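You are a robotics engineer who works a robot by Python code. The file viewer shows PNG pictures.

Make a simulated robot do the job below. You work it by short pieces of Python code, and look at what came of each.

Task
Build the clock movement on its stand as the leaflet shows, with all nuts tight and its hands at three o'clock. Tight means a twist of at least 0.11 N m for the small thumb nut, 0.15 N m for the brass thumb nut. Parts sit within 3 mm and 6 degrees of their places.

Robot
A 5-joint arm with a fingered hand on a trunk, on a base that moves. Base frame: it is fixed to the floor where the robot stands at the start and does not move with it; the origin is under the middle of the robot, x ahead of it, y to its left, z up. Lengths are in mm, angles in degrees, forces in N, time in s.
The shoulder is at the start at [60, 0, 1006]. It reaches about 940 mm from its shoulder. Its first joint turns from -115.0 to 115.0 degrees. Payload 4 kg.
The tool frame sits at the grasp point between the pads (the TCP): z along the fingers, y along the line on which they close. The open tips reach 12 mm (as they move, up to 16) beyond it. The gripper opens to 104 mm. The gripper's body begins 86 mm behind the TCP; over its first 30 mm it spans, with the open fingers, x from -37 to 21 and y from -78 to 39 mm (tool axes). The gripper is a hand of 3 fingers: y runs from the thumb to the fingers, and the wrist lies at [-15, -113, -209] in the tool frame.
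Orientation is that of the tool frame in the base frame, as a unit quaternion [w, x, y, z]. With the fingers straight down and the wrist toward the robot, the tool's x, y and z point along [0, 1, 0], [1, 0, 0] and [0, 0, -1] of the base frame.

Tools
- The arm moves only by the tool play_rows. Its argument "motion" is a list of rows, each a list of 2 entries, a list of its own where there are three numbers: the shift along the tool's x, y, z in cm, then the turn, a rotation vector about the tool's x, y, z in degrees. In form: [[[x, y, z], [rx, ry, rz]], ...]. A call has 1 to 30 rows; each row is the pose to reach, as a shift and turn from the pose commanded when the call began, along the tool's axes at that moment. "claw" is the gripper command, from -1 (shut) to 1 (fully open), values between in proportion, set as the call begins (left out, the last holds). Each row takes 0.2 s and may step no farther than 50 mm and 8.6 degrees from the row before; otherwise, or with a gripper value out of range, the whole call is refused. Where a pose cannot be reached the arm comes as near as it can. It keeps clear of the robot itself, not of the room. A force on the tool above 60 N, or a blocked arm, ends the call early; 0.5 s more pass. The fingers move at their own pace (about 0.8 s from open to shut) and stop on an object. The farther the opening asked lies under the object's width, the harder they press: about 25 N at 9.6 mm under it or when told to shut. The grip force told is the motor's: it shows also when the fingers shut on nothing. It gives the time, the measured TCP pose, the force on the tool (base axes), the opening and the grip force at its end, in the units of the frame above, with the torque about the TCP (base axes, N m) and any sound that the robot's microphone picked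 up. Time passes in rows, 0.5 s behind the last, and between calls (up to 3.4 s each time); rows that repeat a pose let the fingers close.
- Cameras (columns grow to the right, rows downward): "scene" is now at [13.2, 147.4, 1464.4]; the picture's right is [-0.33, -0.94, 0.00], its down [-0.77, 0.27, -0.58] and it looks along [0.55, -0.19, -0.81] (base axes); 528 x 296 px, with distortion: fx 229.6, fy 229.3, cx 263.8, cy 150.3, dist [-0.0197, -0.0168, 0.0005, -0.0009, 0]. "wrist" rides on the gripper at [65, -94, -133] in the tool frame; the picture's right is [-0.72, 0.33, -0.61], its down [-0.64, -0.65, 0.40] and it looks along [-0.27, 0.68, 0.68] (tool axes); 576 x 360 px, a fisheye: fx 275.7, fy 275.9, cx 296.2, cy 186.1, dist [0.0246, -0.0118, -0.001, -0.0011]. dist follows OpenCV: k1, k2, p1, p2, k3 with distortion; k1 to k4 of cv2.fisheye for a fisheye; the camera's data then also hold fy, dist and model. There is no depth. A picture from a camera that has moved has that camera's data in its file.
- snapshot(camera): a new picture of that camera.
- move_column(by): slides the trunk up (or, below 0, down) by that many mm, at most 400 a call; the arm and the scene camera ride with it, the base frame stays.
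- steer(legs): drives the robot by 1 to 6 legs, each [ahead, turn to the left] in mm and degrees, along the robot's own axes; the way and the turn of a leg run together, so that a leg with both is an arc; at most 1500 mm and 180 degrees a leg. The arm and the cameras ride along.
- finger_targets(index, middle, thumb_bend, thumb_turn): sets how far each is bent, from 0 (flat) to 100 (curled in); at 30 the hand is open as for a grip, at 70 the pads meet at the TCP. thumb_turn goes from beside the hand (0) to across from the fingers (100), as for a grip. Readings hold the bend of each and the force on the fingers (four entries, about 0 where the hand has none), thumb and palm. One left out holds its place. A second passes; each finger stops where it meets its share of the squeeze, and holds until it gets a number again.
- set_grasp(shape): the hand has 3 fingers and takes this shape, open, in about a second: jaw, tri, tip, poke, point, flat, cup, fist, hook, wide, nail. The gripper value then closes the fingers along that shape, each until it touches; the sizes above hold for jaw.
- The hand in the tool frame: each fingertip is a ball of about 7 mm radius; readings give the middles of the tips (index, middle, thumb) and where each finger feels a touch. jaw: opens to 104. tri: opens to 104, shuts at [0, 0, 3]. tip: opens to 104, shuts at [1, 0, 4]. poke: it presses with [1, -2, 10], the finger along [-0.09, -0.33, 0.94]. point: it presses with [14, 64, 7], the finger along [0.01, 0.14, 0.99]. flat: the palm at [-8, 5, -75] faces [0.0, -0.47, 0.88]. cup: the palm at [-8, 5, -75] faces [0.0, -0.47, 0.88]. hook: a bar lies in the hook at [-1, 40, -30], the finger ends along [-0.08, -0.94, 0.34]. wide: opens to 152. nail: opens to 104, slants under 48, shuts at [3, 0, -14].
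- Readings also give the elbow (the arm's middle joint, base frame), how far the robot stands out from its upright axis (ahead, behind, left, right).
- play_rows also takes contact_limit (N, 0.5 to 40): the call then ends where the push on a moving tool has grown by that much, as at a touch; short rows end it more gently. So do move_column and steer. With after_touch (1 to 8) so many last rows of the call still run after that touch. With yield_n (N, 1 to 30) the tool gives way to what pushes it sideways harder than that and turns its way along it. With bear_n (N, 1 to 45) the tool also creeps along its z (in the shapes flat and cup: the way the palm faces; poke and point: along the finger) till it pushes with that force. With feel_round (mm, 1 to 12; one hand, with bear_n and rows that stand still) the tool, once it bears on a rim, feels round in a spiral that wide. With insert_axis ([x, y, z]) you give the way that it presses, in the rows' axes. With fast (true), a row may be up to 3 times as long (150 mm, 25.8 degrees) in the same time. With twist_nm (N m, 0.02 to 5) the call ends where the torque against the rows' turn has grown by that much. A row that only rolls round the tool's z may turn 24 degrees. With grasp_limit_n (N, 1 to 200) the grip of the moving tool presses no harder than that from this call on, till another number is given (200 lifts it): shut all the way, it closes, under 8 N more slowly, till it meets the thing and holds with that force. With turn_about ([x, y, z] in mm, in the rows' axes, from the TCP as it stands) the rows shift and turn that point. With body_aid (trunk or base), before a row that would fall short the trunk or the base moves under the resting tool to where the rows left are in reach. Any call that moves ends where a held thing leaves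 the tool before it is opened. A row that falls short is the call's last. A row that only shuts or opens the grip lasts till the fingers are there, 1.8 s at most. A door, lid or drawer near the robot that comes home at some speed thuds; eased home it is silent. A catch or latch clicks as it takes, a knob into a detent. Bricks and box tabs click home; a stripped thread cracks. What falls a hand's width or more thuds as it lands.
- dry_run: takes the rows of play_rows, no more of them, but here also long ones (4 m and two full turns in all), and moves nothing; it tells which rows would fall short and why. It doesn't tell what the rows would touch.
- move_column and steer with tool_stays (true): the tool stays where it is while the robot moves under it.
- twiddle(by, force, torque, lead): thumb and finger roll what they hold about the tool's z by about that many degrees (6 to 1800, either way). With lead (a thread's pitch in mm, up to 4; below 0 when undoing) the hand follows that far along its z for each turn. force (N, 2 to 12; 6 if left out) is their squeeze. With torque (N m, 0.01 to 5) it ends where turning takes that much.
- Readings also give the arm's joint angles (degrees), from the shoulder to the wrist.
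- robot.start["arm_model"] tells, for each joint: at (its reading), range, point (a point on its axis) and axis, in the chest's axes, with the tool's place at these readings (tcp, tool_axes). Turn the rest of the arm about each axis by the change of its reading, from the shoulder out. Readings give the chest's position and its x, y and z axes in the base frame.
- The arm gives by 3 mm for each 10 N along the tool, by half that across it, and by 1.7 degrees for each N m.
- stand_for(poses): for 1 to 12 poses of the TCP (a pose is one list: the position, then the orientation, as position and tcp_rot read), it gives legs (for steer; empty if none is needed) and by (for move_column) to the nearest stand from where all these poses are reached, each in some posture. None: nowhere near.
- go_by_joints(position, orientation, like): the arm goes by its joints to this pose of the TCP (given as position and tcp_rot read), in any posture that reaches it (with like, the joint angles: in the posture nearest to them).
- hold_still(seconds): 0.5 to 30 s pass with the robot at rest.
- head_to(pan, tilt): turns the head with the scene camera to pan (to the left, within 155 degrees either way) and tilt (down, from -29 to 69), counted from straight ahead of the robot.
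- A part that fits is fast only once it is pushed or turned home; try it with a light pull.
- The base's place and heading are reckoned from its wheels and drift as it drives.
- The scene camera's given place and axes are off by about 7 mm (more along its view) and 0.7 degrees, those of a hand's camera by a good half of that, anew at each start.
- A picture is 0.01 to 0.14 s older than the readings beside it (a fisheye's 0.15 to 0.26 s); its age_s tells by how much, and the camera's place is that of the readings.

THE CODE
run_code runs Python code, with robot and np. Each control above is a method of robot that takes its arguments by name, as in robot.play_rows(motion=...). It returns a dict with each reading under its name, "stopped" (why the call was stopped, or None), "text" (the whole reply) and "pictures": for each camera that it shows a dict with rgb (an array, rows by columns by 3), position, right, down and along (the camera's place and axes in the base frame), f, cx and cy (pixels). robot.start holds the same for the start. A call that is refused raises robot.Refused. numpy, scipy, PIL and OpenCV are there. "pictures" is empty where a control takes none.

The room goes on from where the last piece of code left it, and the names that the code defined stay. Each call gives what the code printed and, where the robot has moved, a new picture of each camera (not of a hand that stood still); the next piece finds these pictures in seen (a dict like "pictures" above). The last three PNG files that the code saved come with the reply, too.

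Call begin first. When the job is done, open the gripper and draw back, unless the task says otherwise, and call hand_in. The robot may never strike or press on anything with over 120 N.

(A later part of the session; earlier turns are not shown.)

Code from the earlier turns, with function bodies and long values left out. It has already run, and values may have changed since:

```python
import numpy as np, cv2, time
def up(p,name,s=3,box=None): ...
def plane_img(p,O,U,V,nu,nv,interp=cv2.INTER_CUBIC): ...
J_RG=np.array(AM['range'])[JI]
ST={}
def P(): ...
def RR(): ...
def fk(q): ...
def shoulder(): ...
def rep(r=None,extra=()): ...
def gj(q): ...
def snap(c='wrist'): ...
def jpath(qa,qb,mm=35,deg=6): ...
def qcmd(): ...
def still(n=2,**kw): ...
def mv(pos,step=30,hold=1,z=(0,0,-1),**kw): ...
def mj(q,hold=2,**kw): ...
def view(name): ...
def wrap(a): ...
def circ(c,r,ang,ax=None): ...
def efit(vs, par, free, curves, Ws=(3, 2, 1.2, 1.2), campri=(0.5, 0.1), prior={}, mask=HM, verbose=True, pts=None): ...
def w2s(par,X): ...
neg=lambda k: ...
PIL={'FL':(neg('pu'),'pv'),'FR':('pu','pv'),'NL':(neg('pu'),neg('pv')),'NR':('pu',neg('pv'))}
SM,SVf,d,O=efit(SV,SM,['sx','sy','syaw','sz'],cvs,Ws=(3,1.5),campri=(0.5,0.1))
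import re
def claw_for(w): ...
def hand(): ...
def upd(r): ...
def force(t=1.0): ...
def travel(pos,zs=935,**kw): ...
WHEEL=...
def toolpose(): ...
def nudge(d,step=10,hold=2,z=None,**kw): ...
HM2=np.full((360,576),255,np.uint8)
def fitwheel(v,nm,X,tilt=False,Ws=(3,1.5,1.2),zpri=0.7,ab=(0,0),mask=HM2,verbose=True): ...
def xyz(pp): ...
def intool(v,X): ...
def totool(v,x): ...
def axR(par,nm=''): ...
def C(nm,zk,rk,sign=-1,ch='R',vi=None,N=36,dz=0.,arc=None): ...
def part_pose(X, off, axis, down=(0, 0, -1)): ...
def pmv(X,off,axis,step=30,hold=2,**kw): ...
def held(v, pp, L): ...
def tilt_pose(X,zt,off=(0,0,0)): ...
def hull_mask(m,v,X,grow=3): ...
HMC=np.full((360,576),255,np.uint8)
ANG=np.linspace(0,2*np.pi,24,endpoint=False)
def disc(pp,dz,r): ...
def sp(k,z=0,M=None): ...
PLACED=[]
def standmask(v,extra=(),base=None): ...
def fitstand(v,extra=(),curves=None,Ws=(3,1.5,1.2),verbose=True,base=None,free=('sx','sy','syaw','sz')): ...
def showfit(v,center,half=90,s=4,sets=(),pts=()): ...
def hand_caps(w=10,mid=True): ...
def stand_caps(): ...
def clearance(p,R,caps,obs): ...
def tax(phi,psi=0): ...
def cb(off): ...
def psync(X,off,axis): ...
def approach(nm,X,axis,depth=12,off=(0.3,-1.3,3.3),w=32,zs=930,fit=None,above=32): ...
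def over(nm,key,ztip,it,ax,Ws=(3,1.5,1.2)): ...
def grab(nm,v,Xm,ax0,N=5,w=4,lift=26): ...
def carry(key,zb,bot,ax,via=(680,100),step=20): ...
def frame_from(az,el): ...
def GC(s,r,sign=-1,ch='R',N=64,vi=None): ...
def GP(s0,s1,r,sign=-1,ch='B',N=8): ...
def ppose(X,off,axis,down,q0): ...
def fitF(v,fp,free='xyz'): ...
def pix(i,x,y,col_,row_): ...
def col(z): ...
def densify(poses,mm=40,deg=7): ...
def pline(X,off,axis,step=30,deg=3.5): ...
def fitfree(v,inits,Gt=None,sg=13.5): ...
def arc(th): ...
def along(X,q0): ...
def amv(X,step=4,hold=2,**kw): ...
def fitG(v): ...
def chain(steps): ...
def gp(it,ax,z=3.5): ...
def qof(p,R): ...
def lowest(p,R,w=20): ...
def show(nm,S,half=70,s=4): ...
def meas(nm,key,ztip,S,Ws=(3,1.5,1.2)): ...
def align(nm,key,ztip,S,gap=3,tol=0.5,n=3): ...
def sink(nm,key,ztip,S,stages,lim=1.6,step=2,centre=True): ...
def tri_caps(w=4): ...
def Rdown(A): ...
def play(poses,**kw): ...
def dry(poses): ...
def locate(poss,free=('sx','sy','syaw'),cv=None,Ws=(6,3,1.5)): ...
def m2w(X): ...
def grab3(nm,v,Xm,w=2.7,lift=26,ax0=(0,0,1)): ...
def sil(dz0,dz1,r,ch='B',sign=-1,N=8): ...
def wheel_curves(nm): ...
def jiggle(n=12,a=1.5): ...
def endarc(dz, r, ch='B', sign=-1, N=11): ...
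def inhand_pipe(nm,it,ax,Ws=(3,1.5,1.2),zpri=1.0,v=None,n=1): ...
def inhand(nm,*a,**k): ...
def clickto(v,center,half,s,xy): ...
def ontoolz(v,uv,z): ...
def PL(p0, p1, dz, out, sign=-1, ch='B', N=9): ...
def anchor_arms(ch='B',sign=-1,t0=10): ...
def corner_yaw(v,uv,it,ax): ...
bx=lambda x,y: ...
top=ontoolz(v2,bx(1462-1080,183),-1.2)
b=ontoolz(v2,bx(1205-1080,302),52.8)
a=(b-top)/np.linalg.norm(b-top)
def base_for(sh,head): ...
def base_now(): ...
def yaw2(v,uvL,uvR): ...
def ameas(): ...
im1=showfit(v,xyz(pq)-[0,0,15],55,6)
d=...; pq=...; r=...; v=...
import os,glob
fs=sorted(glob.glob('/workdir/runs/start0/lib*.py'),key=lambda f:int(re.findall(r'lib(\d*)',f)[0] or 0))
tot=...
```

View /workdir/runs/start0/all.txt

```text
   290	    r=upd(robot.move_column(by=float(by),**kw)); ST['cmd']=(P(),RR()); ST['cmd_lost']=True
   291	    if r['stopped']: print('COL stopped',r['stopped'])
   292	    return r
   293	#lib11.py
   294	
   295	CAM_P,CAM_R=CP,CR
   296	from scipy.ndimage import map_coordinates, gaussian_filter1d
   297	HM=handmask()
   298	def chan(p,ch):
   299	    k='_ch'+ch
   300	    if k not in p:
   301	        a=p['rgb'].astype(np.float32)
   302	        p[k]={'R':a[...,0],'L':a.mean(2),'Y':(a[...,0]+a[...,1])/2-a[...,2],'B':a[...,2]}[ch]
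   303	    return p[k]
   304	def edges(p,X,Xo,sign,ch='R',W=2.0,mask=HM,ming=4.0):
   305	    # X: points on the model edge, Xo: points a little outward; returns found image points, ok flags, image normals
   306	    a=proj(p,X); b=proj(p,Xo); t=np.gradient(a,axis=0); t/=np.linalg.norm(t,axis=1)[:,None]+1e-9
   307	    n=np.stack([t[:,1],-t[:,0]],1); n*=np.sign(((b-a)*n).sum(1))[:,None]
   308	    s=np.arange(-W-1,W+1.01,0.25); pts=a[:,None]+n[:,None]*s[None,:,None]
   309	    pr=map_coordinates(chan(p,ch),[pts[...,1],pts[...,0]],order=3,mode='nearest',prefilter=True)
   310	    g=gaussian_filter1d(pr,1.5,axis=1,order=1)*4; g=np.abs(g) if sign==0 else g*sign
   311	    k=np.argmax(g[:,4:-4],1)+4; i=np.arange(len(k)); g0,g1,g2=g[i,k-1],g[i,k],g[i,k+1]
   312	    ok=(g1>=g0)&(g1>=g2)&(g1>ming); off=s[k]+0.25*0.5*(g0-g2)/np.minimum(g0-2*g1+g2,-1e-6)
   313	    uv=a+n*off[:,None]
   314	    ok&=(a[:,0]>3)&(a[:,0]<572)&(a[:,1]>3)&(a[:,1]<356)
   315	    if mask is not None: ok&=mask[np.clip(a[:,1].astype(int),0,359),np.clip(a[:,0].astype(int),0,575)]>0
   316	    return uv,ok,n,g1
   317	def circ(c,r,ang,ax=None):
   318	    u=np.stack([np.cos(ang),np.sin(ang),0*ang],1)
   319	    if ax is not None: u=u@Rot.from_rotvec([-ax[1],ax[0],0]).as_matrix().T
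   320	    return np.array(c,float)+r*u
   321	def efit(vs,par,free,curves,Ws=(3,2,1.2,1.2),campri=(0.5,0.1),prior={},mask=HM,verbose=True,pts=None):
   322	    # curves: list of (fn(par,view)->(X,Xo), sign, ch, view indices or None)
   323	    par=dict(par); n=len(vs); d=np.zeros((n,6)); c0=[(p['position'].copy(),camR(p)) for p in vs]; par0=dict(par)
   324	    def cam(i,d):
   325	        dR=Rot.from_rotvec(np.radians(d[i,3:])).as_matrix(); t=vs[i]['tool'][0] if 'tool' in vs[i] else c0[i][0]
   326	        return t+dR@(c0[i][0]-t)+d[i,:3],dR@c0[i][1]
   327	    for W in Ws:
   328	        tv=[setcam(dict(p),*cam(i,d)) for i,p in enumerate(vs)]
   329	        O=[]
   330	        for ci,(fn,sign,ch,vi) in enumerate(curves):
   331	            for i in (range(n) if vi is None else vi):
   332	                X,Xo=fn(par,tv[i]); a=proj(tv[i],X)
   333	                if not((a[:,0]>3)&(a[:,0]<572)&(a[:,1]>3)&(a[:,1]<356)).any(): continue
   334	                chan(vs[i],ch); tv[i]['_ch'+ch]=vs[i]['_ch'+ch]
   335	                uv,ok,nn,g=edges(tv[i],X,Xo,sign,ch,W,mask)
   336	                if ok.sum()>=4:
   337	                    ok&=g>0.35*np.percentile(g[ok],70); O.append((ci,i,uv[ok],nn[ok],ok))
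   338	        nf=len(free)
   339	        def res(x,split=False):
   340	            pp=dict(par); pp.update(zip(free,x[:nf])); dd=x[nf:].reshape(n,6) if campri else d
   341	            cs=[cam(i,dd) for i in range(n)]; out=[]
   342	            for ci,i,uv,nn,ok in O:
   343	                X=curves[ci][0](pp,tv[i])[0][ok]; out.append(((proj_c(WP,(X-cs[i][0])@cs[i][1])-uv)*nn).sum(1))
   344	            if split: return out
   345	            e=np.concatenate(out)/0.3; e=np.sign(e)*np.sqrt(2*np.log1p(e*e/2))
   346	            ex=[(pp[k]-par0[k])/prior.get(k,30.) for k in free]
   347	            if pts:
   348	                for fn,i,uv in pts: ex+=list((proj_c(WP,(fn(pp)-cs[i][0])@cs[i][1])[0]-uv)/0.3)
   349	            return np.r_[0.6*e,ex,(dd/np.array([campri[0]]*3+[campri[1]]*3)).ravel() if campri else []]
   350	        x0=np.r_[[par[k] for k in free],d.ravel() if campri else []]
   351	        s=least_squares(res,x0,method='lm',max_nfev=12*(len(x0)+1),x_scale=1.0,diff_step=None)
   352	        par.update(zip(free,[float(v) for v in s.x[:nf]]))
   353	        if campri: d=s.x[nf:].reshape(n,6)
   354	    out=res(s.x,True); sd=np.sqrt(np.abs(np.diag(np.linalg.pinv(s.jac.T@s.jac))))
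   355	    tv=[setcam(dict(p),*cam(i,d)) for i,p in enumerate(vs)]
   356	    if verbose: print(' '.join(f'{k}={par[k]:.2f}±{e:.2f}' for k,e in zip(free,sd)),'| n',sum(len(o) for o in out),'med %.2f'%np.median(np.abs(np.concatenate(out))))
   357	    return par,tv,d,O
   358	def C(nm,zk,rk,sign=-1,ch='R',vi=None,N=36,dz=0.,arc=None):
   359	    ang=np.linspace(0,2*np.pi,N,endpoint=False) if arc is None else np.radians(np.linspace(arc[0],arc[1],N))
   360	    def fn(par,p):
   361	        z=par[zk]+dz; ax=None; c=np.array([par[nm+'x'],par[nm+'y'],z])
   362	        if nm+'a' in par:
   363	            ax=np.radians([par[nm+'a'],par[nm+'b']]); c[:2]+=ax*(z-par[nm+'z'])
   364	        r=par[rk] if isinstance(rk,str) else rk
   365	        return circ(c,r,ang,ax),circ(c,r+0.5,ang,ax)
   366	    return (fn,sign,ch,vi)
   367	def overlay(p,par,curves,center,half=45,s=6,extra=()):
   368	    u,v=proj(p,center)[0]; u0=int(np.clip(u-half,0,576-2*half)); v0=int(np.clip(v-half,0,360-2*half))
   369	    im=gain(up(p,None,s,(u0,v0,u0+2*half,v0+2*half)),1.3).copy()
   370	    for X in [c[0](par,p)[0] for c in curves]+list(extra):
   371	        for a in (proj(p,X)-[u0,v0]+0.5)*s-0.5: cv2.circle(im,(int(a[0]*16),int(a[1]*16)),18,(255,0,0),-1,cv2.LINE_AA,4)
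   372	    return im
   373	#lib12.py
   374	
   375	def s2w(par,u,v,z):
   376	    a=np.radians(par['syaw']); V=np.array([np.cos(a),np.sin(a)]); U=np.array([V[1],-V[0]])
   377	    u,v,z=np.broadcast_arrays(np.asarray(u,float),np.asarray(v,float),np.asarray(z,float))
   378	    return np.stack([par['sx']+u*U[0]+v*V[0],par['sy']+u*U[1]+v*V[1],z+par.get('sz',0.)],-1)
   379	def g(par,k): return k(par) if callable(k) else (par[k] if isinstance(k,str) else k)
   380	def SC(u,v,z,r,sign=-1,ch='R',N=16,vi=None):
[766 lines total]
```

```python
print(SM); print(PLACED); print(PIL); print(WHEEL); print(b,a,top)
rep(); hand()
v=view(n=2); save(gain(up(v,None,2),1.3))
print(ST['text'])
```

```text
{'sx': 797.7190966432488, 'sy': 261.709756896271, 'syaw': 189.51242502574004, 'pu': 55, 'pv': 75, 'zsh': 843, 'zpl': 787, 'zb': 782.5, 'ph': 70, 'pvf': 90, 'pvn': -90, 'bh': 79, 'bvf': 163, 'bvn': -99.0, 'bellu': 0, 'bellv': 126, 'zbell': 837, 'anchoru': -1.2, 'anchorv': 78.2, 'escapeu': -1.3, 'escapev': 46.2, 'thirdu': 28.25, 'thirdv': 28.35, 'barrelu': 0, 'barrelv': -46, 'ra': 2.8167964456723613, 'rc': 3.513212077766072, 'cu': 0, 'cv': 0, 'rs': 2.8, 'sz': 0.10545890008794973}
[('barrel', 793, 42), ('barrel', 810, 25), ('centre', 817, 36), ('third', 824, 31), ('escape', 831, 24)]
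{'FL': (<function <lambda>.<locals>.<lambda> at 0x7f25f3f234c0>, 'pv'), 'FR': ('pu', 'pv'), 'NL': (<function <lambda>.<locals>.<lambda> at 0x7f25f3f23600>, <function <lambda>.<locals>.<lambda> at 0x7f25f3f236a0>), 'NR': ('pu', <function <lambda>.<locals>.<lambda> at 0x7f25f3f23740>)}
{'barrel': {'top': 5.93, 'rings': [(-30.9, 24.22, -1), (-47.8, 33.58, 1)], 'L': 54, 'R': [(-47.8, 41.5), (-30, 25)]}, 'centre': {'top': 5.93, 'rings': [(-23.8, 27.63, 1)], 'L': 54, 'R': [(-23.8, 35.5)], 'hole': 3.6}, 'third': {'top': 5.93, 'rings': [(-17, 21.69, 1)], 'L': 54, 'R': [(-17, 30)]}, 'escape': {'top': 5.93, 'rings': [(-10, 14.81, 1)], 'L': 54, 'R': [(-10, 23)]}, 'minw': {'top': 5.93, 'rings': [(-14.3, 15.67, 1)], 'L': 18, 'R': [(-14.3, 23)]}, 'cinv': {'top': None, 'hole': 3.6, 'rings': [(-27, 27.63, 1)], 'L': 54, 'R': [(-27, 35.5)]}, 'esc2': {'top': None, 'hole': 0, 'rings': [], 'L': 54, 'R': [(-10, 24), (-54, 7)], 'anchor': (-0.3, 2.8, 1.2)}, 'anchor': {'top': 5.93, 'hole': 3.15, 'rings': [], 'L': 54, 'R': [(-10, 31), (-54, 7)]}, 'anc2': {'top': None, 'hole': 0, 'rings': [], 'L': 54, 'R': [(-10, 31), (-54, 7)], 'anchor': array([ 1.12,  2.63, -1.2 ])}}
[ 0.88  1.55 52.8 ] [-0.   -0.02  1.  ] [ 1.12  2.63 -1.2 ]
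pos [721.3 250.1 844.1] z [-0.02 -0.01 -1.  ] yawY -156.4 F [0.3, -0.8, 0.4] M [0.01, -0.02, -0.02] w 2.6 gf 0.1 stop: stopped in row 7: the force on the tool changed by as much as was asked; the commanded pose now lies on the row's line, as far along as the tool got
  w 2.6 gf 0.1 ff [1.6, 1.2, 0.0, 0.0, 2.2, 0.0] tips [[8.0, 8.8, 3.9], [-9.6, 8.0, 3.6], [-0.2, -10.1, 2.5]] touch [[5.3, 6.0, 4.4], [-4.0, 3.9, 4.5], [1.9, -10.0, 9.0]]
clock: 803.5
position: [721.3, 250.1, 844.1]
tcp_rot: [0.01, 0.837, -0.548, -0.004]
ft_force: [0.3, -0.8, 0.4]
moment: [0.01, -0.02, -0.02]
grip_width: 2.6
grip_force: 0.1
shape: tri
bend: [68.0, 70.0, 69.0, 100.0]
finger forces: [1.6, 1.2, 0.0, 0.0, 2.2, 0.0]
fingertips: [[8.0, 8.8, 3.9], [-9.6, 8.0, 3.6], [-0.2, -10.1, 2.5]]
touch: [[5.3, 6.0, 4.4], [-4.0, 3.9, 4.5], [1.9, -10.0, 9.0]]
joint angles: [-98.1, 80.8, 0.0, 109.9, 0.0, -48.9, 0.3]
elbow: [797.7, 300.9, 1404.9]
joints allow a turn about the tool's z of: [0.0, 0.0]
trunk travel left (down, up): [-901.0, 89.0]
robot x, y, heading: [1126.7, 378.5, 105.9]
stands out: [286.0, 286.0, 473.0, 326.0]
chest position: [1125.1, 378.5, 1388.4]
chest axes: [[-0.2714, 0.9625, 0.0001], [-0.9625, -0.2714, -0.0002], [-0.0002, -0.0001, 1.0]]
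head pan, tilt: [90.1, 55.0]
stopped in row 7: the force on the tool changed by as much as was asked; the commanded pose now lies on the row's line, as far along as the tool got
at 804 s; pictures: a.png
```

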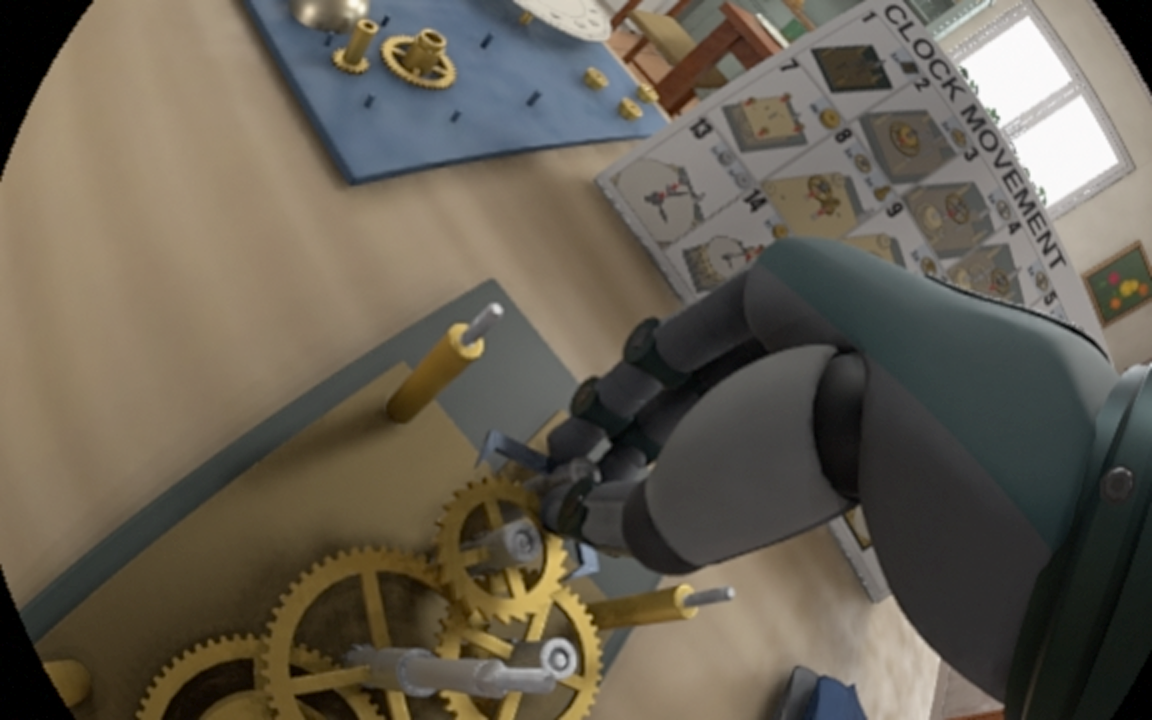

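```python
r=still(4,claw=claw_for(9)); rep(); hand()
v1=view(n=2)
r=nudge([0,0,22],step=4,hold=2,contact_limit=4); rep(); hand()
v2=view(n=2)
X=sp('anchor',831)
save(np.hstack([showfit(v1,X,60,5),showfit(v2,X,60,5)]))
```

```text
pos [721.3 250.3 843.9] z [-0.02 -0.01 -1.  ] yawY -156.4 F [0.6, 0.2, -0.1] M [-0.01, -0.03, 0.01] w 8.0 gf 0.1 stop: None
  w 8.0 gf 0.1 ff [0.0, 0.1, 0.1, 0.0, 0.2, 0.0] tips [[9.2, 12.0, 3.6], [-8.8, 10.6, 4.3], [0.0, -12.9, 2.1]] touch None
pos [723.1 249.5 864.7] z [-0.02 -0.01 -1.  ] yawY -156.4 F [-0.7, -0.4, 0.3] M [-0.02, 0.01, 0.0] w 7.8 gf 0.0 stop: None
  w 7.8 gf 0.0 ff [0.0, 0.1, 0.1, 0.1, 0.0, 0.1] tips [[9.2, 12.0, 3.6], [-8.8, 10.6, 4.3], [0.5, -11.8, 3.5]] touch None
at 807 s; pictures: scene, wrist, a.png
```

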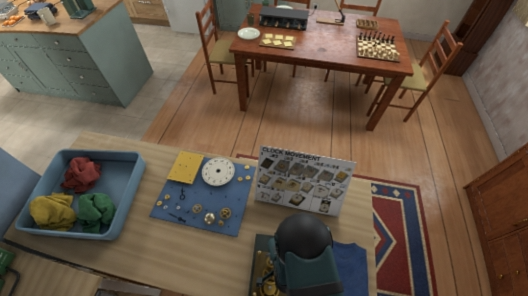

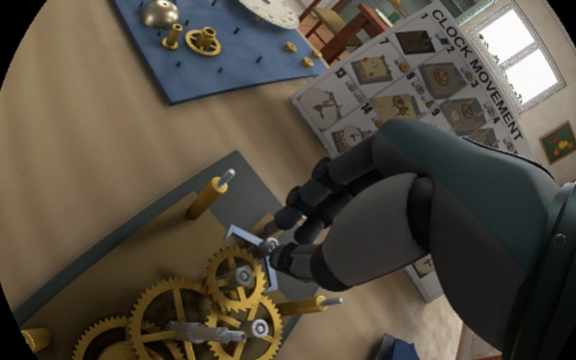

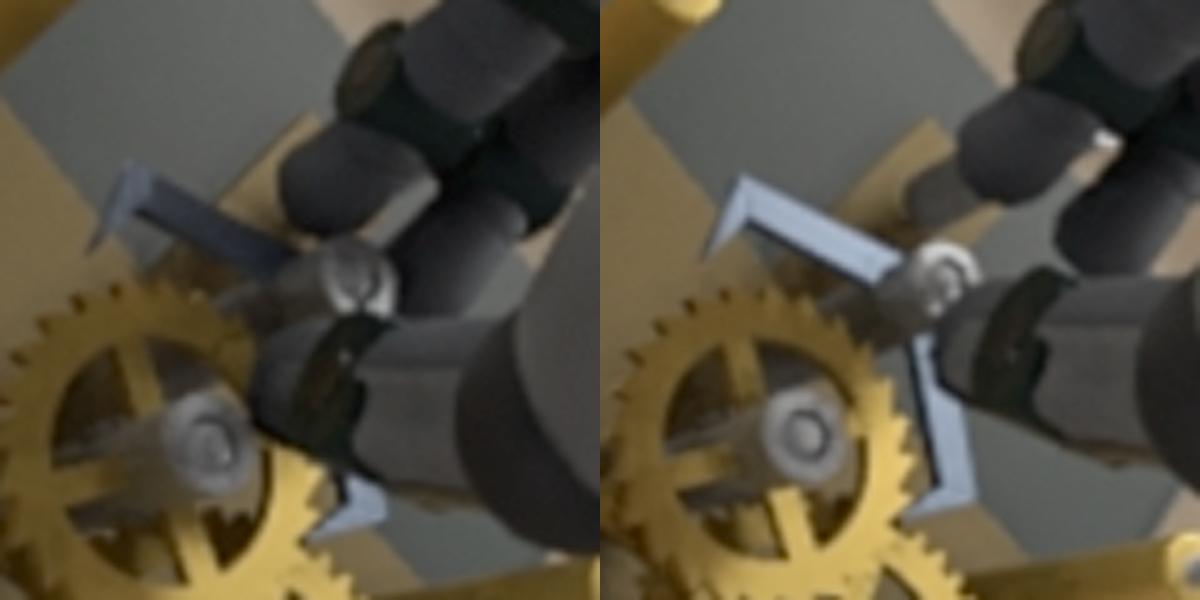

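```python
r=nudge([0,0,60],step=15,hold=0,contact_limit=4)
A=sp('anchor',0)
R=ST['cmd'][1]
vs=[]
for d in ([0,25,915],[-25,45,915],[20,40,905]):
    pos=np.r_[A[:2],0]+R[:,0]*(-abs(d[0]) if False else d[0])+R[:,1]*d[1]; pos[2]=d[2]
    pos=pos-R[:,0]*30
    mv(pos,hold=3); vs.append(view(n=2))
ims=[]
Ms=[]
for v in vs:
    M=fitstand(v,[circ(sp('anchor',831),33,ANG)],Ws=(5,3,1.5,1.2)); Ms.append(M)
    X=sp('anchor',841,M)
    pq=dict(x=X[0],y=X[1],z=X[2],yaw=M['syaw']-180)
    cv=[C('','z',5.93,-1,'B',None,20)]+anchor_arms()
    pq,_,_,O=efit([v],pq,['x','y','z','yaw'],cv,Ws=(4,2,1.2),campri=None,prior={'x':.2,'y':.2},mask=HMC)
    print('dz',pq['z']-X[2],'dyaw',wrap(pq['yaw']-M['syaw']+180))
    ims.append(showfit(v,sp('anchor',831),50,4,[(pq,cv,(255,0,0))]))
save(np.hstack(ims))
```

```text
sx=796.27±0.20 sy=261.12±0.13 syaw=189.58±0.08 sz=0.42±0.33 | n 59 med 0.16
x=719.43±0.20 y=247.16±0.13 z=841.65±0.61 yaw=3.26±0.37 | n 56 med 0.36
dz 0.23284371026090867 dyaw -6.327045636151865
sx=798.26±0.13 sy=261.38±0.16 syaw=189.55±0.08 sz=0.73±0.32 | n 61 med 0.22
x=721.41±0.19 y=247.47±0.12 z=843.65±1.02 yaw=3.30±0.37 | n 55 med 0.46
dz 1.9217451975409858 dyaw -6.246173190558409
sx=795.79±0.22 sy=259.71±0.13 syaw=189.58±0.08 sz=0.80±0.38 | n 57 med 0.26
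x=719.01±0.19 y=245.73±0.14 z=842.36±0.57 yaw=3.36±0.37 | n 56 med 0.43
dz 0.5621095562520395 dyaw -6.223346405198669
at 813 s; pictures: scene, wrist, a.png
```

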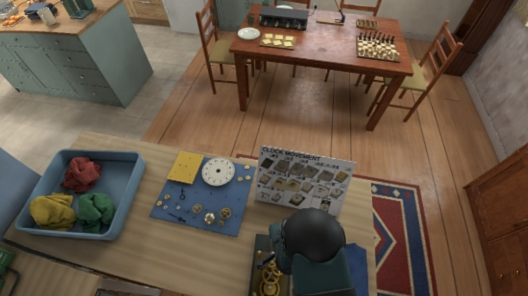

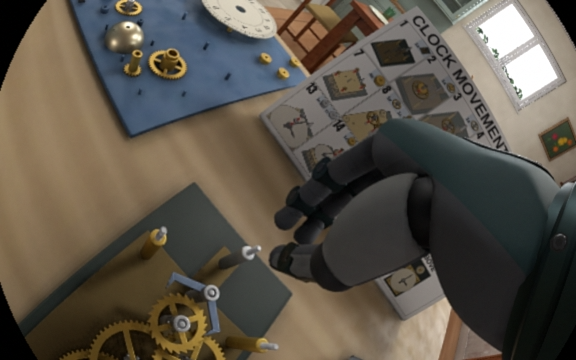

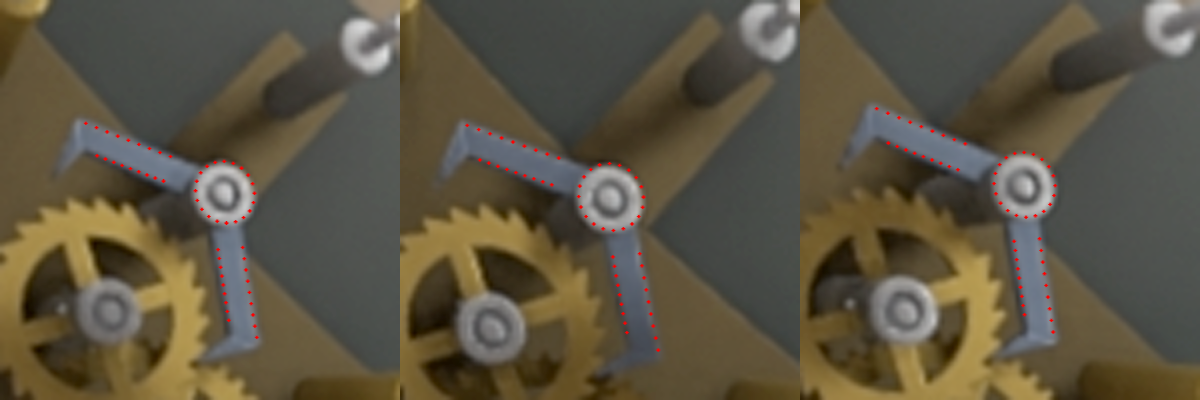

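```python
for k in('sx','sy','syaw'): SM[k]=float(np.mean([M[k] for M in Ms]))
nudge([0,0,30],step=15,hold=0)
def shape(s):
    r=upd(robot.set_grasp(shape=s)); hand(); return r
shape('poke'); print(ST['bend'])
def ayaw(v,y0=None,mask=None):
    M=fitstand(v,[circ(sp('anchor',831),33,ANG)],Ws=(4,2,1.2),verbose=False)
    X=sp('anchor',841,M)
    pq=dict(x=X[0],y=X[1],z=X[2],yaw=M['syaw']-180+(-5 if y0 is None else y0))
    cv=[C('','z',5.93,-1,'B',None,20)]+anchor_arms()
    pq,_,_,O=efit([v],pq,['x','y','z','yaw'],cv,Ws=(4,2,1.2),campri=None,prior={'x':.3,'y':.3,'z':.3},mask=HM2 if mask is None else mask,verbose=False)
    d=wrap(pq['yaw']-M['syaw']+180); print('anchor dyaw %.2f'%d); return M,pq,cv,d
offP=np.array(ST['fingertips'][0])
ang=np.radians(3.3-56.4); dA=np.array([np.cos(ang),np.sin(ang),0]); nA=np.array([np.sin(ang),-np.cos(ang),0])
X0=sp('anchor',830)+dA*24+nA*(5.5+7+5)
print(X0,w2s(X0) if False else '')
pmv(np.r_[X0[:2],930],offP,(0,0,1),hold=0)
p,R=part_pose(X0,offP,(0,0,1)); print(clearance(p,R,hand_caps(10),stand_caps()))
r=pmv(np.r_[X0[:2],870],offP,(0,0,1),step=10,hold=2,contact_limit=3)
v=view(n=2); M,pq,cv,d=ayaw(v)
save(showfit(v,sp('anchor',850),100,4,[(pq,cv,(255,0,0))],[(totool(v,offP),(255,255,0)),(X0,(0,255,0))]))
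```

```text
w 0.0 gf 0.1 ff [0.1, 0.2, 0.1, 0.0, 0.1, 0.0] tips [[2.9, 5.0, 4.4], [-8.7, -2.7, -42.6], [9.6, 2.1, -39.3]] touch None
[70.0, 90.0, 100.0, 95.0]
[720.27 216.85 830.11] 
{'anchor': 14.0, 'escape': 14.9, 'third': 48.7, 'barrel': 88.5, 'centre': 34.7, 'bell': 18.3, 'FL': 16.4, 'FR': 60.5, 'NL': 88.2, 'NR': 113.2}
anchor dyaw -6.68
at 819 s; pictures: scene, wrist, a.png
```

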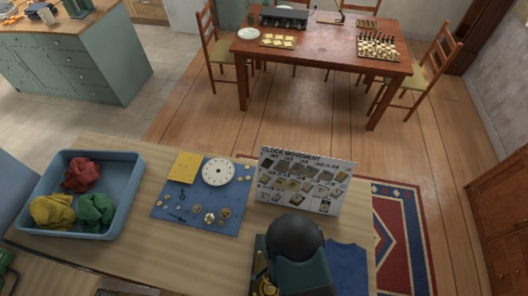

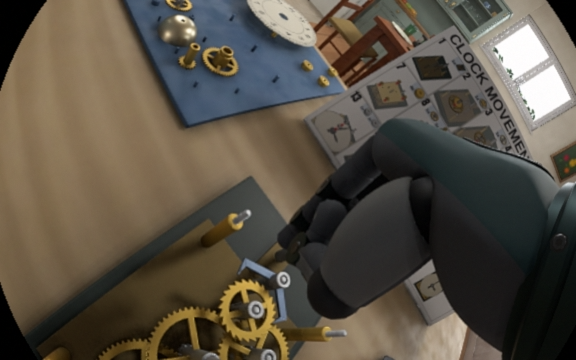

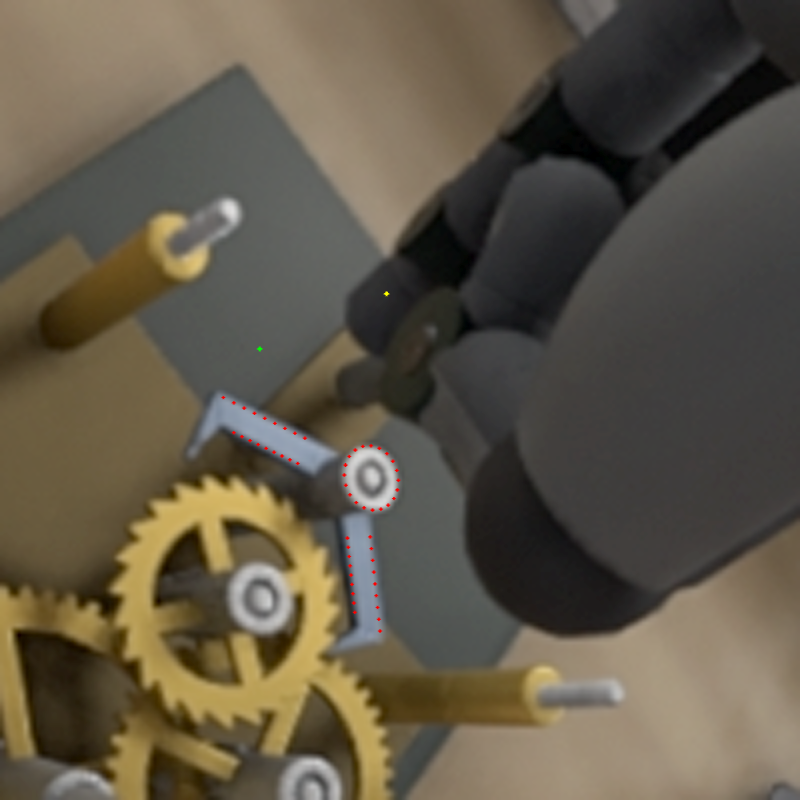

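```python
X0=sp('anchor',830,M)+dA*24+nA*(5.5+7+4)
d=X0-totool(v,offP); print(d)
r=pmv(cb(offP)+d,offP,(0,0,1),step=6,hold=2,contact_limit=2.5); rep(); hand()
v=view(n=2); M,pq,cv,dy=ayaw(v)
gap=lambda: (totool(v,offP)-sp('anchor',830,M))@nA-5.5
print('gap centre-edge',gap(), 'z',totool(v,offP)[2])
ims=[showfit(v,sp('anchor',835),50,4,[(pq,cv,(255,0,0))],[(totool(v,offP),(255,255,0))])]
for k in range(12):
    st=2.0 if gap()>10 else 0.7
    r=pmv(cb(offP)-nA*st,offP,(0,0,1),step=1,hold=2,contact_limit=2.5)
    v=view(n=2); M,pq,cv,dy=ayaw(v,dy); print(' gap',round(gap(),2),ST['finger forces'],r['stopped'])
    if dy>-1.2 or r['stopped'] or gap()<1: break
ims.append(showfit(v,sp('anchor',835),50,4,[(pq,cv,(255,0,0))],[(totool(v,offP),(255,255,0))]))
save(np.hstack(ims))
```

```text
[  2.03  -0.16 -39.95]
pos [725.5 221.4 834.1] z [-0. -0. -1.] yawY -152.9 F [-0.9, -0.4, 1.1] M [0.01, 0.02, -0.02] w 0.0 gf 0.0 stop: None
  w 0.0 gf 0.0 ff [0.1, 0.0, 0.0, 0.0, 0.0, 0.0] tips [[1.9, -0.5, 3.1], [-9.2, -2.5, -46.6], [5.8, -2.8, -41.4]] touch None
anchor dyaw -6.73
gap centre-edge 11.868333066057925 z 829.8902139472278
anchor dyaw -2.19
 gap 9.89 [0.1, 0.0, 0.0, 0.0, 0.0, 0.0] None
anchor dyaw 1.67
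 gap 8.31 [0.0, 0.0, 0.0, 0.0, 0.0, 0.0] None
at 823 s; pictures: scene, wrist, a.png
```

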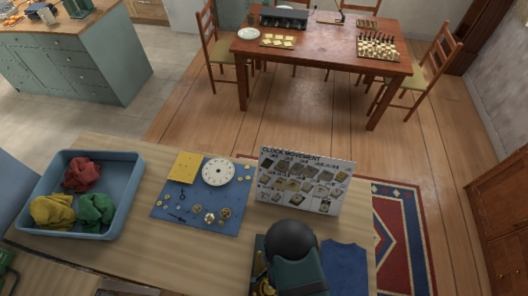

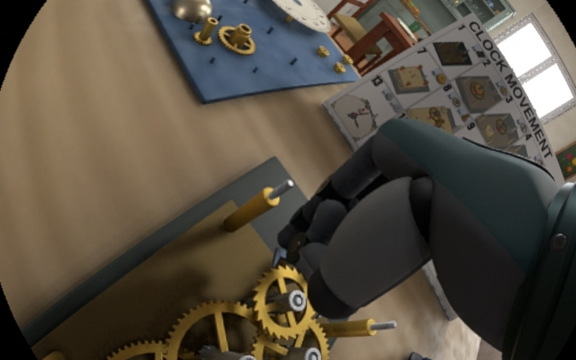

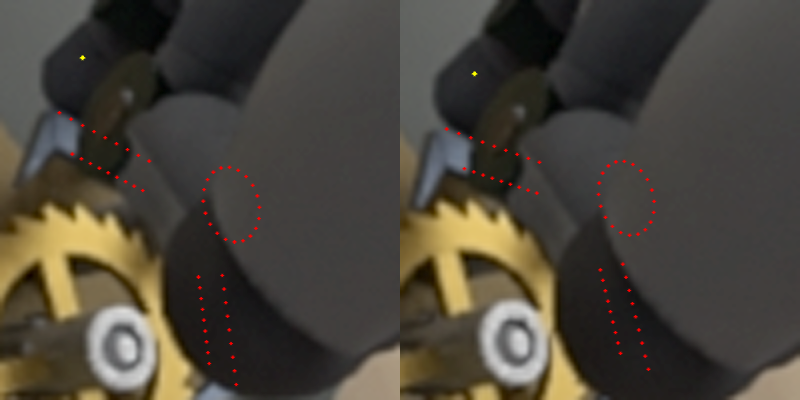

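```python
r=pmv(cb(offP)+nA*4,offP,(0,0,1),step=2,hold=0)
r=nudge([0,0,55],step=10,hold=3)
v=view(n=3)
for y0 in (-3,0,3): M,pq,cv,dy=ayaw(v,y0)
save(showfit(v,sp('anchor',835),60,6,[(pq,cv,(255,0,0))]))
```

```text
anchor dyaw 2.62
anchor dyaw 2.62
anchor dyaw 2.62
at 826 s; pictures: scene, wrist, a.png
```

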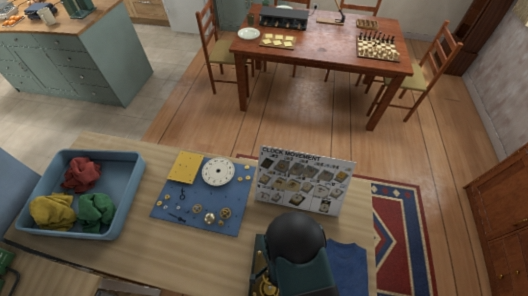

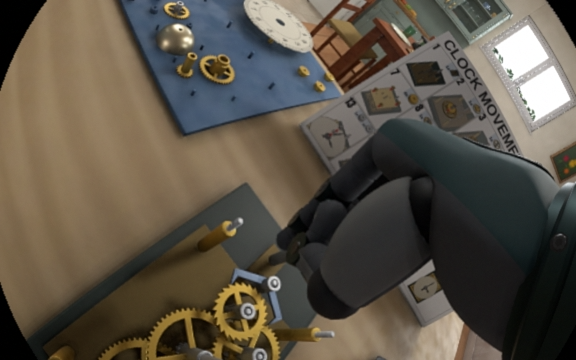

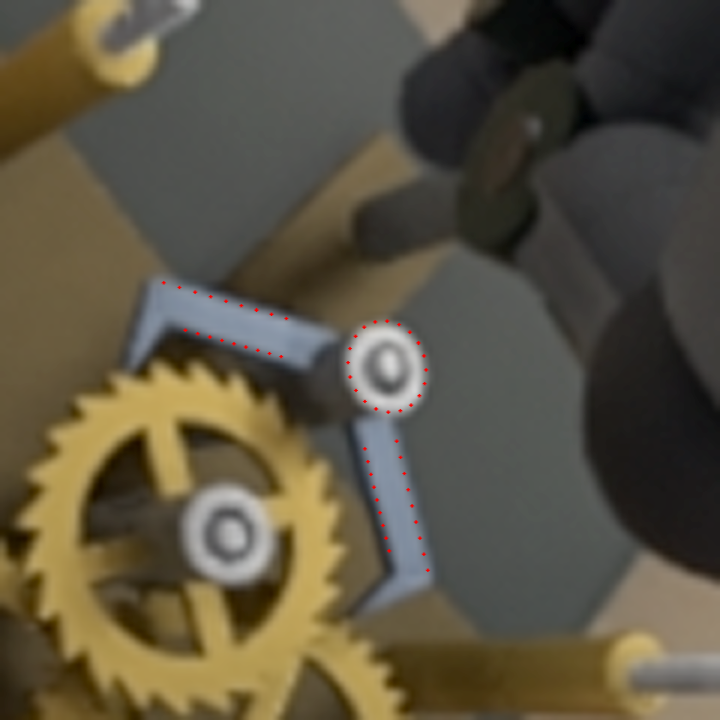

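```python
PLACED.append(('anchor',831,33))
print(J_RG)
nudge([0,0,120],step=30,hold=0)
qs=np.array([0,-10.37,89.49,-104.9,66.07])
qa=qcmd(); print(qa)
for p,R in jpath(qa,qs)[::4]: print(p,lowest(p,R))
p,R=fk(qs); print(p,R)
s=snap('scene'); print(s['position'],R.T@(s['position']-p))
```

```text
[[-112.  112.]
 [ -18.  155.]
 [   2.  147.]
 [-115.  115.]
 [-172.  172.]]
[-101.58   49.98  129.16  -36.18    0.01]
[ 699.62  224.78 1023.77] 1012.8124386705028
[ 605.86  257.37 1090.81] 1076.2523294697692
[ 527.05  314.26 1171.81] 1154.1752393354998
[ 470.74  390.17 1264.02] 1244.0051061335164
[ 442.36  477.6  1364.16] 1342.5676946368656
[ 444.54  567.69 1468.56] 1391.3089757751166
[ 476.8   651.19 1573.39] 1442.298178641889
[ 535.63  719.55 1674.8 ] 1494.9706433168737
[ 614.89  765.91 1769.17] 1548.5104703249876
[ 706.56  785.84 1853.27] 1602.062920437472
[ 801.65  777.8  1924.41] 1654.7489740863628
[ 891.29  743.25 1980.6 ] 1705.6804805928916
[ 967.68  686.34 2020.63] 1753.975647471739
[1012.63  632.71 2039.78] [[-0.17  0.85 -0.5 ]
 [-0.9  -0.33 -0.27]
 [-0.4   0.4   0.83]]
[ 900.6  252.9 1840.2] [440.73 -48.58  -5.8 ]
at 828 s; pictures: scene, wrist
```

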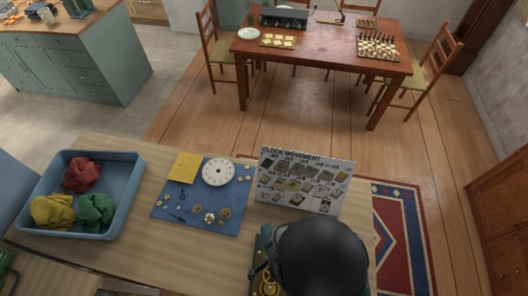

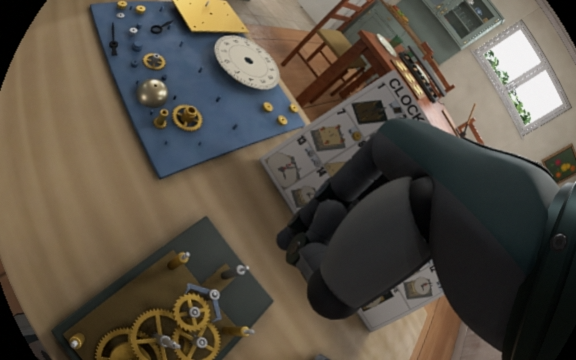

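```python
def ft(**k):
    r=upd(robot.finger_targets(**{a:float(b) for a,b in k.items()})); return r
shape('wide'); upd(robot.hold_still(seconds=1)); print('wide',ST['bend'],ST['fingertips'],ST['grip_width'])
FV={'wide':view(n=2)}
FD=[]
for bd in (0,10,20,30,40,50,60):
    ft(index=bd,middle=bd,thumb_bend=bd,thumb_turn=100); upd(robot.hold_still(seconds=0.5))
    print(bd,ST['bend'],ST['fingertips'],ST['grip_width']); FD.append((bd,np.array(ST['fingertips']))); FV[bd]=view(n=2)
ft(thumb_bend=20)
for bd in (70,75,80,85,90,95,100):
    ft(index=bd,middle=bd); upd(robot.hold_still(seconds=0.5))
    print(bd,ST['bend'],ST['fingertips'],ST['finger forces']); FV['f%d'%bd]=view(n=2); FV['f%d'%bd]['tips']=np.array(ST['fingertips'])
ft(index=30,middle=30)
for bd in (70,75,80,85,90,100):
    ft(thumb_bend=bd); upd(robot.hold_still(seconds=0.5))
    print(bd,ST['bend'],ST['fingertips'],ST['finger forces']); FV['t%d'%bd]=view(n=2); FV['t%d'%bd]['tips']=np.array(ST['fingertips'])
shape('jaw')
save(np.vstack([np.hstack([gain(FV[k]['rgb'],1.6) for k in ks]) for ks in (('wide',0,30),('f70','f80','f90'),('t70','t80','t90'))]))
```

```text
w 145.9 gf 0.0 ff [0.0, 0.0, 0.1, 0.1, 0.1, 0.0] tips [[4.4, 80.0, -11.9], [-12.2, 77.3, -10.2], [-0.5, -81.1, -10.8]] touch None
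wide [14.0, 16.0, 0.0, 100.0] [[6.6, 82.3, -13.9], [-11.0, 82.9, -12.6], [0.3, -83.8, -15.1]] 151.6
0 [1.0, 13.0, 3.0, 94.0] [[11.8, 95.4, -24.6], [-9.9, 88.5, -7.7], [1.9, -78.4, -7.1]] 159.1
10 [9.0, 11.0, 14.0, 99.0] [[10.0, 85.4, -12.6], [-10.3, 91.8, -8.1], [1.6, -75.8, -5.0]] 146.5
20 [21.0, 20.0, 23.0, 97.0] [[8.0, 72.1, -3.4], [-10.8, 77.0, -0.1], [0.3, -68.5, -1.1]] 125.0
30 [30.0, 30.0, 34.0, 97.0] [[5.5, 56.7, 3.2], [-11.4, 58.8, 4.7], [-0.2, -59.8, 2.1]] 102.4
40 [33.0, 40.0, 40.0, 99.0] [[6.2, 55.8, 3.1], [-11.2, 46.2, 3.5], [-0.1, -46.9, 3.2]] 88.1
50 [45.0, 50.0, 51.0, 100.0] [[6.2, 38.1, 6.0], [-10.8, 33.8, 3.8], [-0.3, -33.7, 2.3]] 56.7
60 [60.0, 60.0, 61.0, 100.0] [[6.1, 20.3, 3.7], [-11.3, 20.2, 3.5], [0.5, -21.0, 2.6]] 26.3
70 [70.0, 70.0, 22.0, 97.0] [[5.7, 6.3, 4.2], [-11.0, 6.9, 3.4], [1.4, -68.4, -1.5]] [0.1, 0.0, 0.1, 0.0, 0.1, 0.1]
75 [75.0, 75.0, 20.0, 97.0] [[5.9, -4.1, -3.1], [-10.1, -3.1, -6.3], [1.4, -68.4, -1.5]] [0.2, 0.1, 0.0, 0.2, 0.1, 0.0]
80 [80.0, 80.0, 26.0, 100.0] [[5.0, -12.8, -13.1], [-10.5, -9.9, -15.8], [1.1, -67.1, -1.0]] [0.0, 0.0, 0.0, 0.0, 0.0, 0.0]
85 [85.0, 85.0, 28.0, 98.0] [[4.4, -16.7, -25.4], [-9.4, -14.4, -27.6], [0.3, -67.9, -1.8]] [0.0, 0.1, 0.0, 0.0, 0.0, 0.1]
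90 [90.0, 90.0, 28.0, 98.0] [[3.9, -15.9, -37.5], [-10.2, -14.6, -39.1], [0.3, -67.9, -1.8]] [0.1, 0.1, 0.0, 0.1, 0.0, 0.0]
95 [95.0, 95.0, 28.0, 98.0] [[4.3, -11.9, -49.0], [-8.7, -11.6, -49.1], [0.4, -68.2, -1.8]] [0.2, 0.0, 0.0, 0.0, 0.0, 0.1]
100 [99.0, 100.0, 28.0, 98.0] [[4.6, -5.6, -57.3], [-9.8, -7.3, -57.9], [0.4, -68.2, -1.8]] [0.0, 0.0, 0.0, 0.1, 0.0, 0.0]
70 [78.0, 72.0, 71.0, 100.0] [[8.8, 7.9, -23.1], [-10.7, 16.0, -14.6], [-2.2, -19.1, 6.7]] [0.0, 0.0, 0.1, 0.1, 0.0, 0.0]
75 [73.0, 45.0, 76.0, 100.0] [[5.4, 14.1, -10.9], [-10.7, 42.8, -3.5], [1.1, 2.1, 0.8]] [0.0, 0.1, 0.0, 0.0, 0.1, 0.1]
80 [61.0, 32.0, 80.0, 100.0] [[5.5, 23.6, -1.2], [-11.0, 57.1, 3.4], [4.2, 9.9, -4.8]] [0.0, 0.1, 0.1, 0.0, 0.0, 0.0]
85 [47.0, 30.0, 85.0, 100.0] [[4.4, 37.4, 4.0], [-10.9, 59.2, 2.9], [5.8, 18.2, -12.0]] [0.0, 0.0, 0.1, 0.0, 0.0, 0.1]
90 [35.0, 30.0, 100.0, 71.0] [[4.8, 50.9, 4.7], [-10.9, 59.2, 2.9], [13.5, 15.9, -11.1]] [0.0, 0.0, 0.0, 0.1, 0.0, 0.1]
100 [30.0, 30.0, 100.0, 62.0] [[5.9, 57.4, 3.2], [-10.9, 59.2, 2.9], [20.9, 18.8, -10.5]] [0.1, 0.1, 0.1, 0.0, 0.0, 0.1]
  w 99.3 gf 0.1 ff [0.0, 0.0, 0.1, 0.0, 0.0, 0.0] tips [[5.9, 57.4, 3.2], [-10.9, 59.2, 2.9], [3.3, -55.3, 3.3]] touch None
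at 868 s; pictures: scene, wrist, a.png
```

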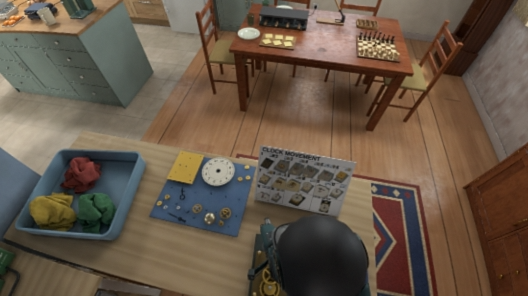

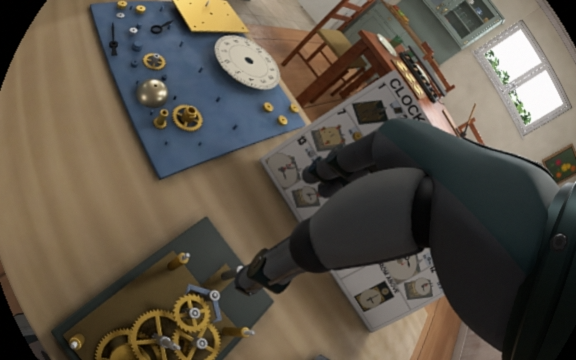

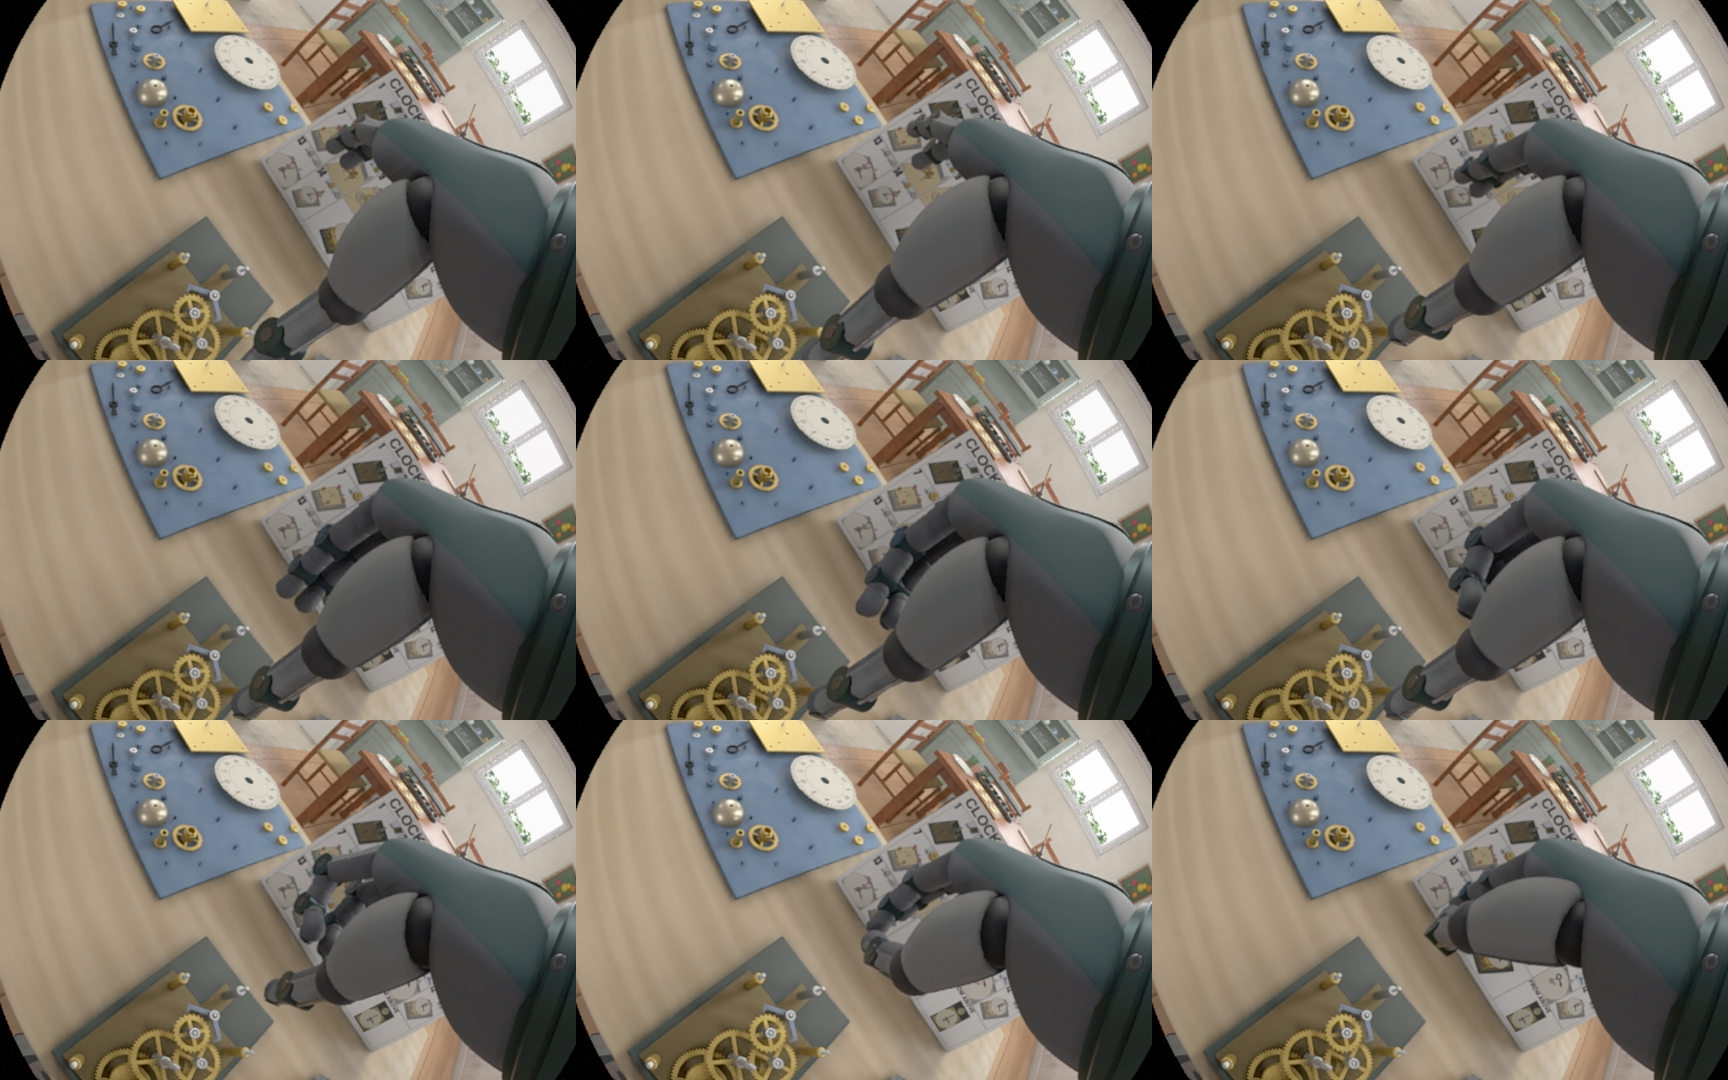

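```python
shape('wide')
# go to the side view with the trunk lower
qm=np.array([-50,20,110,-60,30.])
mj(qm,hold=0); mj(np.array([0,10,100,-80,50.]),hold=0); print(P())
col(1100); print(P(),shoulder())
gj(qs); still(2); print(P())
s=snap('scene'); 
c=s['position']; 
def head_at(X):
    hx,hy,hh=ST['robot x, y, heading']; s=snap('scene'); d=np.array(X)-s['position']
    pan=wrap(np.degrees(np.arctan2(d[1],d[0]))-hh); tilt=np.degrees(np.arctan2(-d[2],np.hypot(*d[:2])))
    return upd(robot.head_to(pan=float(np.clip(pan,-155,155)),tilt=float(np.clip(tilt,-29,69))))
head_at(P()); head_at(P())
s=snap('scene'); print(RR().T@(s['position']-P()),ST['head pan, tilt'])
def sideview(s,x=5,y0=-120,y1=130,z0=-140,z1=40,k=4,n=4):
    s=dict(snap('scene')); s['rgb']=np.mean([s['rgb']]+[snap('scene')['rgb'] for i in range(n-1)],0).round().astype(np.uint8)
    p,R=P(),RR(); im=gain(plane_img(s,p+R@np.array([x,y0,z0]),R[:,1]/k,R[:,2]/k,(y1-y0)*k,(z1-z0)*k),1.6).copy()
    for y in range(y0,y1,20):
        for z in range(z0,z1,20): cv2.circle(im,((y-y0)*k,(z-z0)*k),2 if (y or z) else 4,(255,0,255),-1)
    for t in ST['fingertips']: cv2.circle(im,(int((t[1]-y0)*k),int((t[2]-z0)*k)),7*k,(255,255,0),1)
    return im
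i1=sideview(s); print(ST['fingertips'])
ft(index=0,middle=0); upd(robot.hold_still(seconds=4)); print(ST['bend'],ST['fingertips'],ST['grip_width'])
i2=sideview(s)
save(np.vstack([i1,i2]))
```

```text
w 149.5 gf 0.1 ff [0.0, 0.1, 0.1, 0.0, 0.0, 0.0] tips [[6.6, 81.9, -13.3], [-10.8, 80.8, -9.8], [1.2, -82.7, -13.2]] touch None
[ 917.1  976.3 1822.8]
[ 918.8  977.1 1540.2] [1108.92  437.45 1102.2 ]
[1014.2  633.3 1759.2]
[282.69  25.47  19.22] [-19.1, -13.2]
[[5.6, 82.8, -14.3], [-10.8, 83.0, -13.2], [0.2, -83.0, -15.2]]
[0.0, 0.0, 0.0, 100.0] [[10.2, 96.2, -25.2], [-11.4, 106.1, -19.5], [0.2, -83.0, -15.2]] 165.1
at 894 s; pictures: scene, wrist, a.png
```

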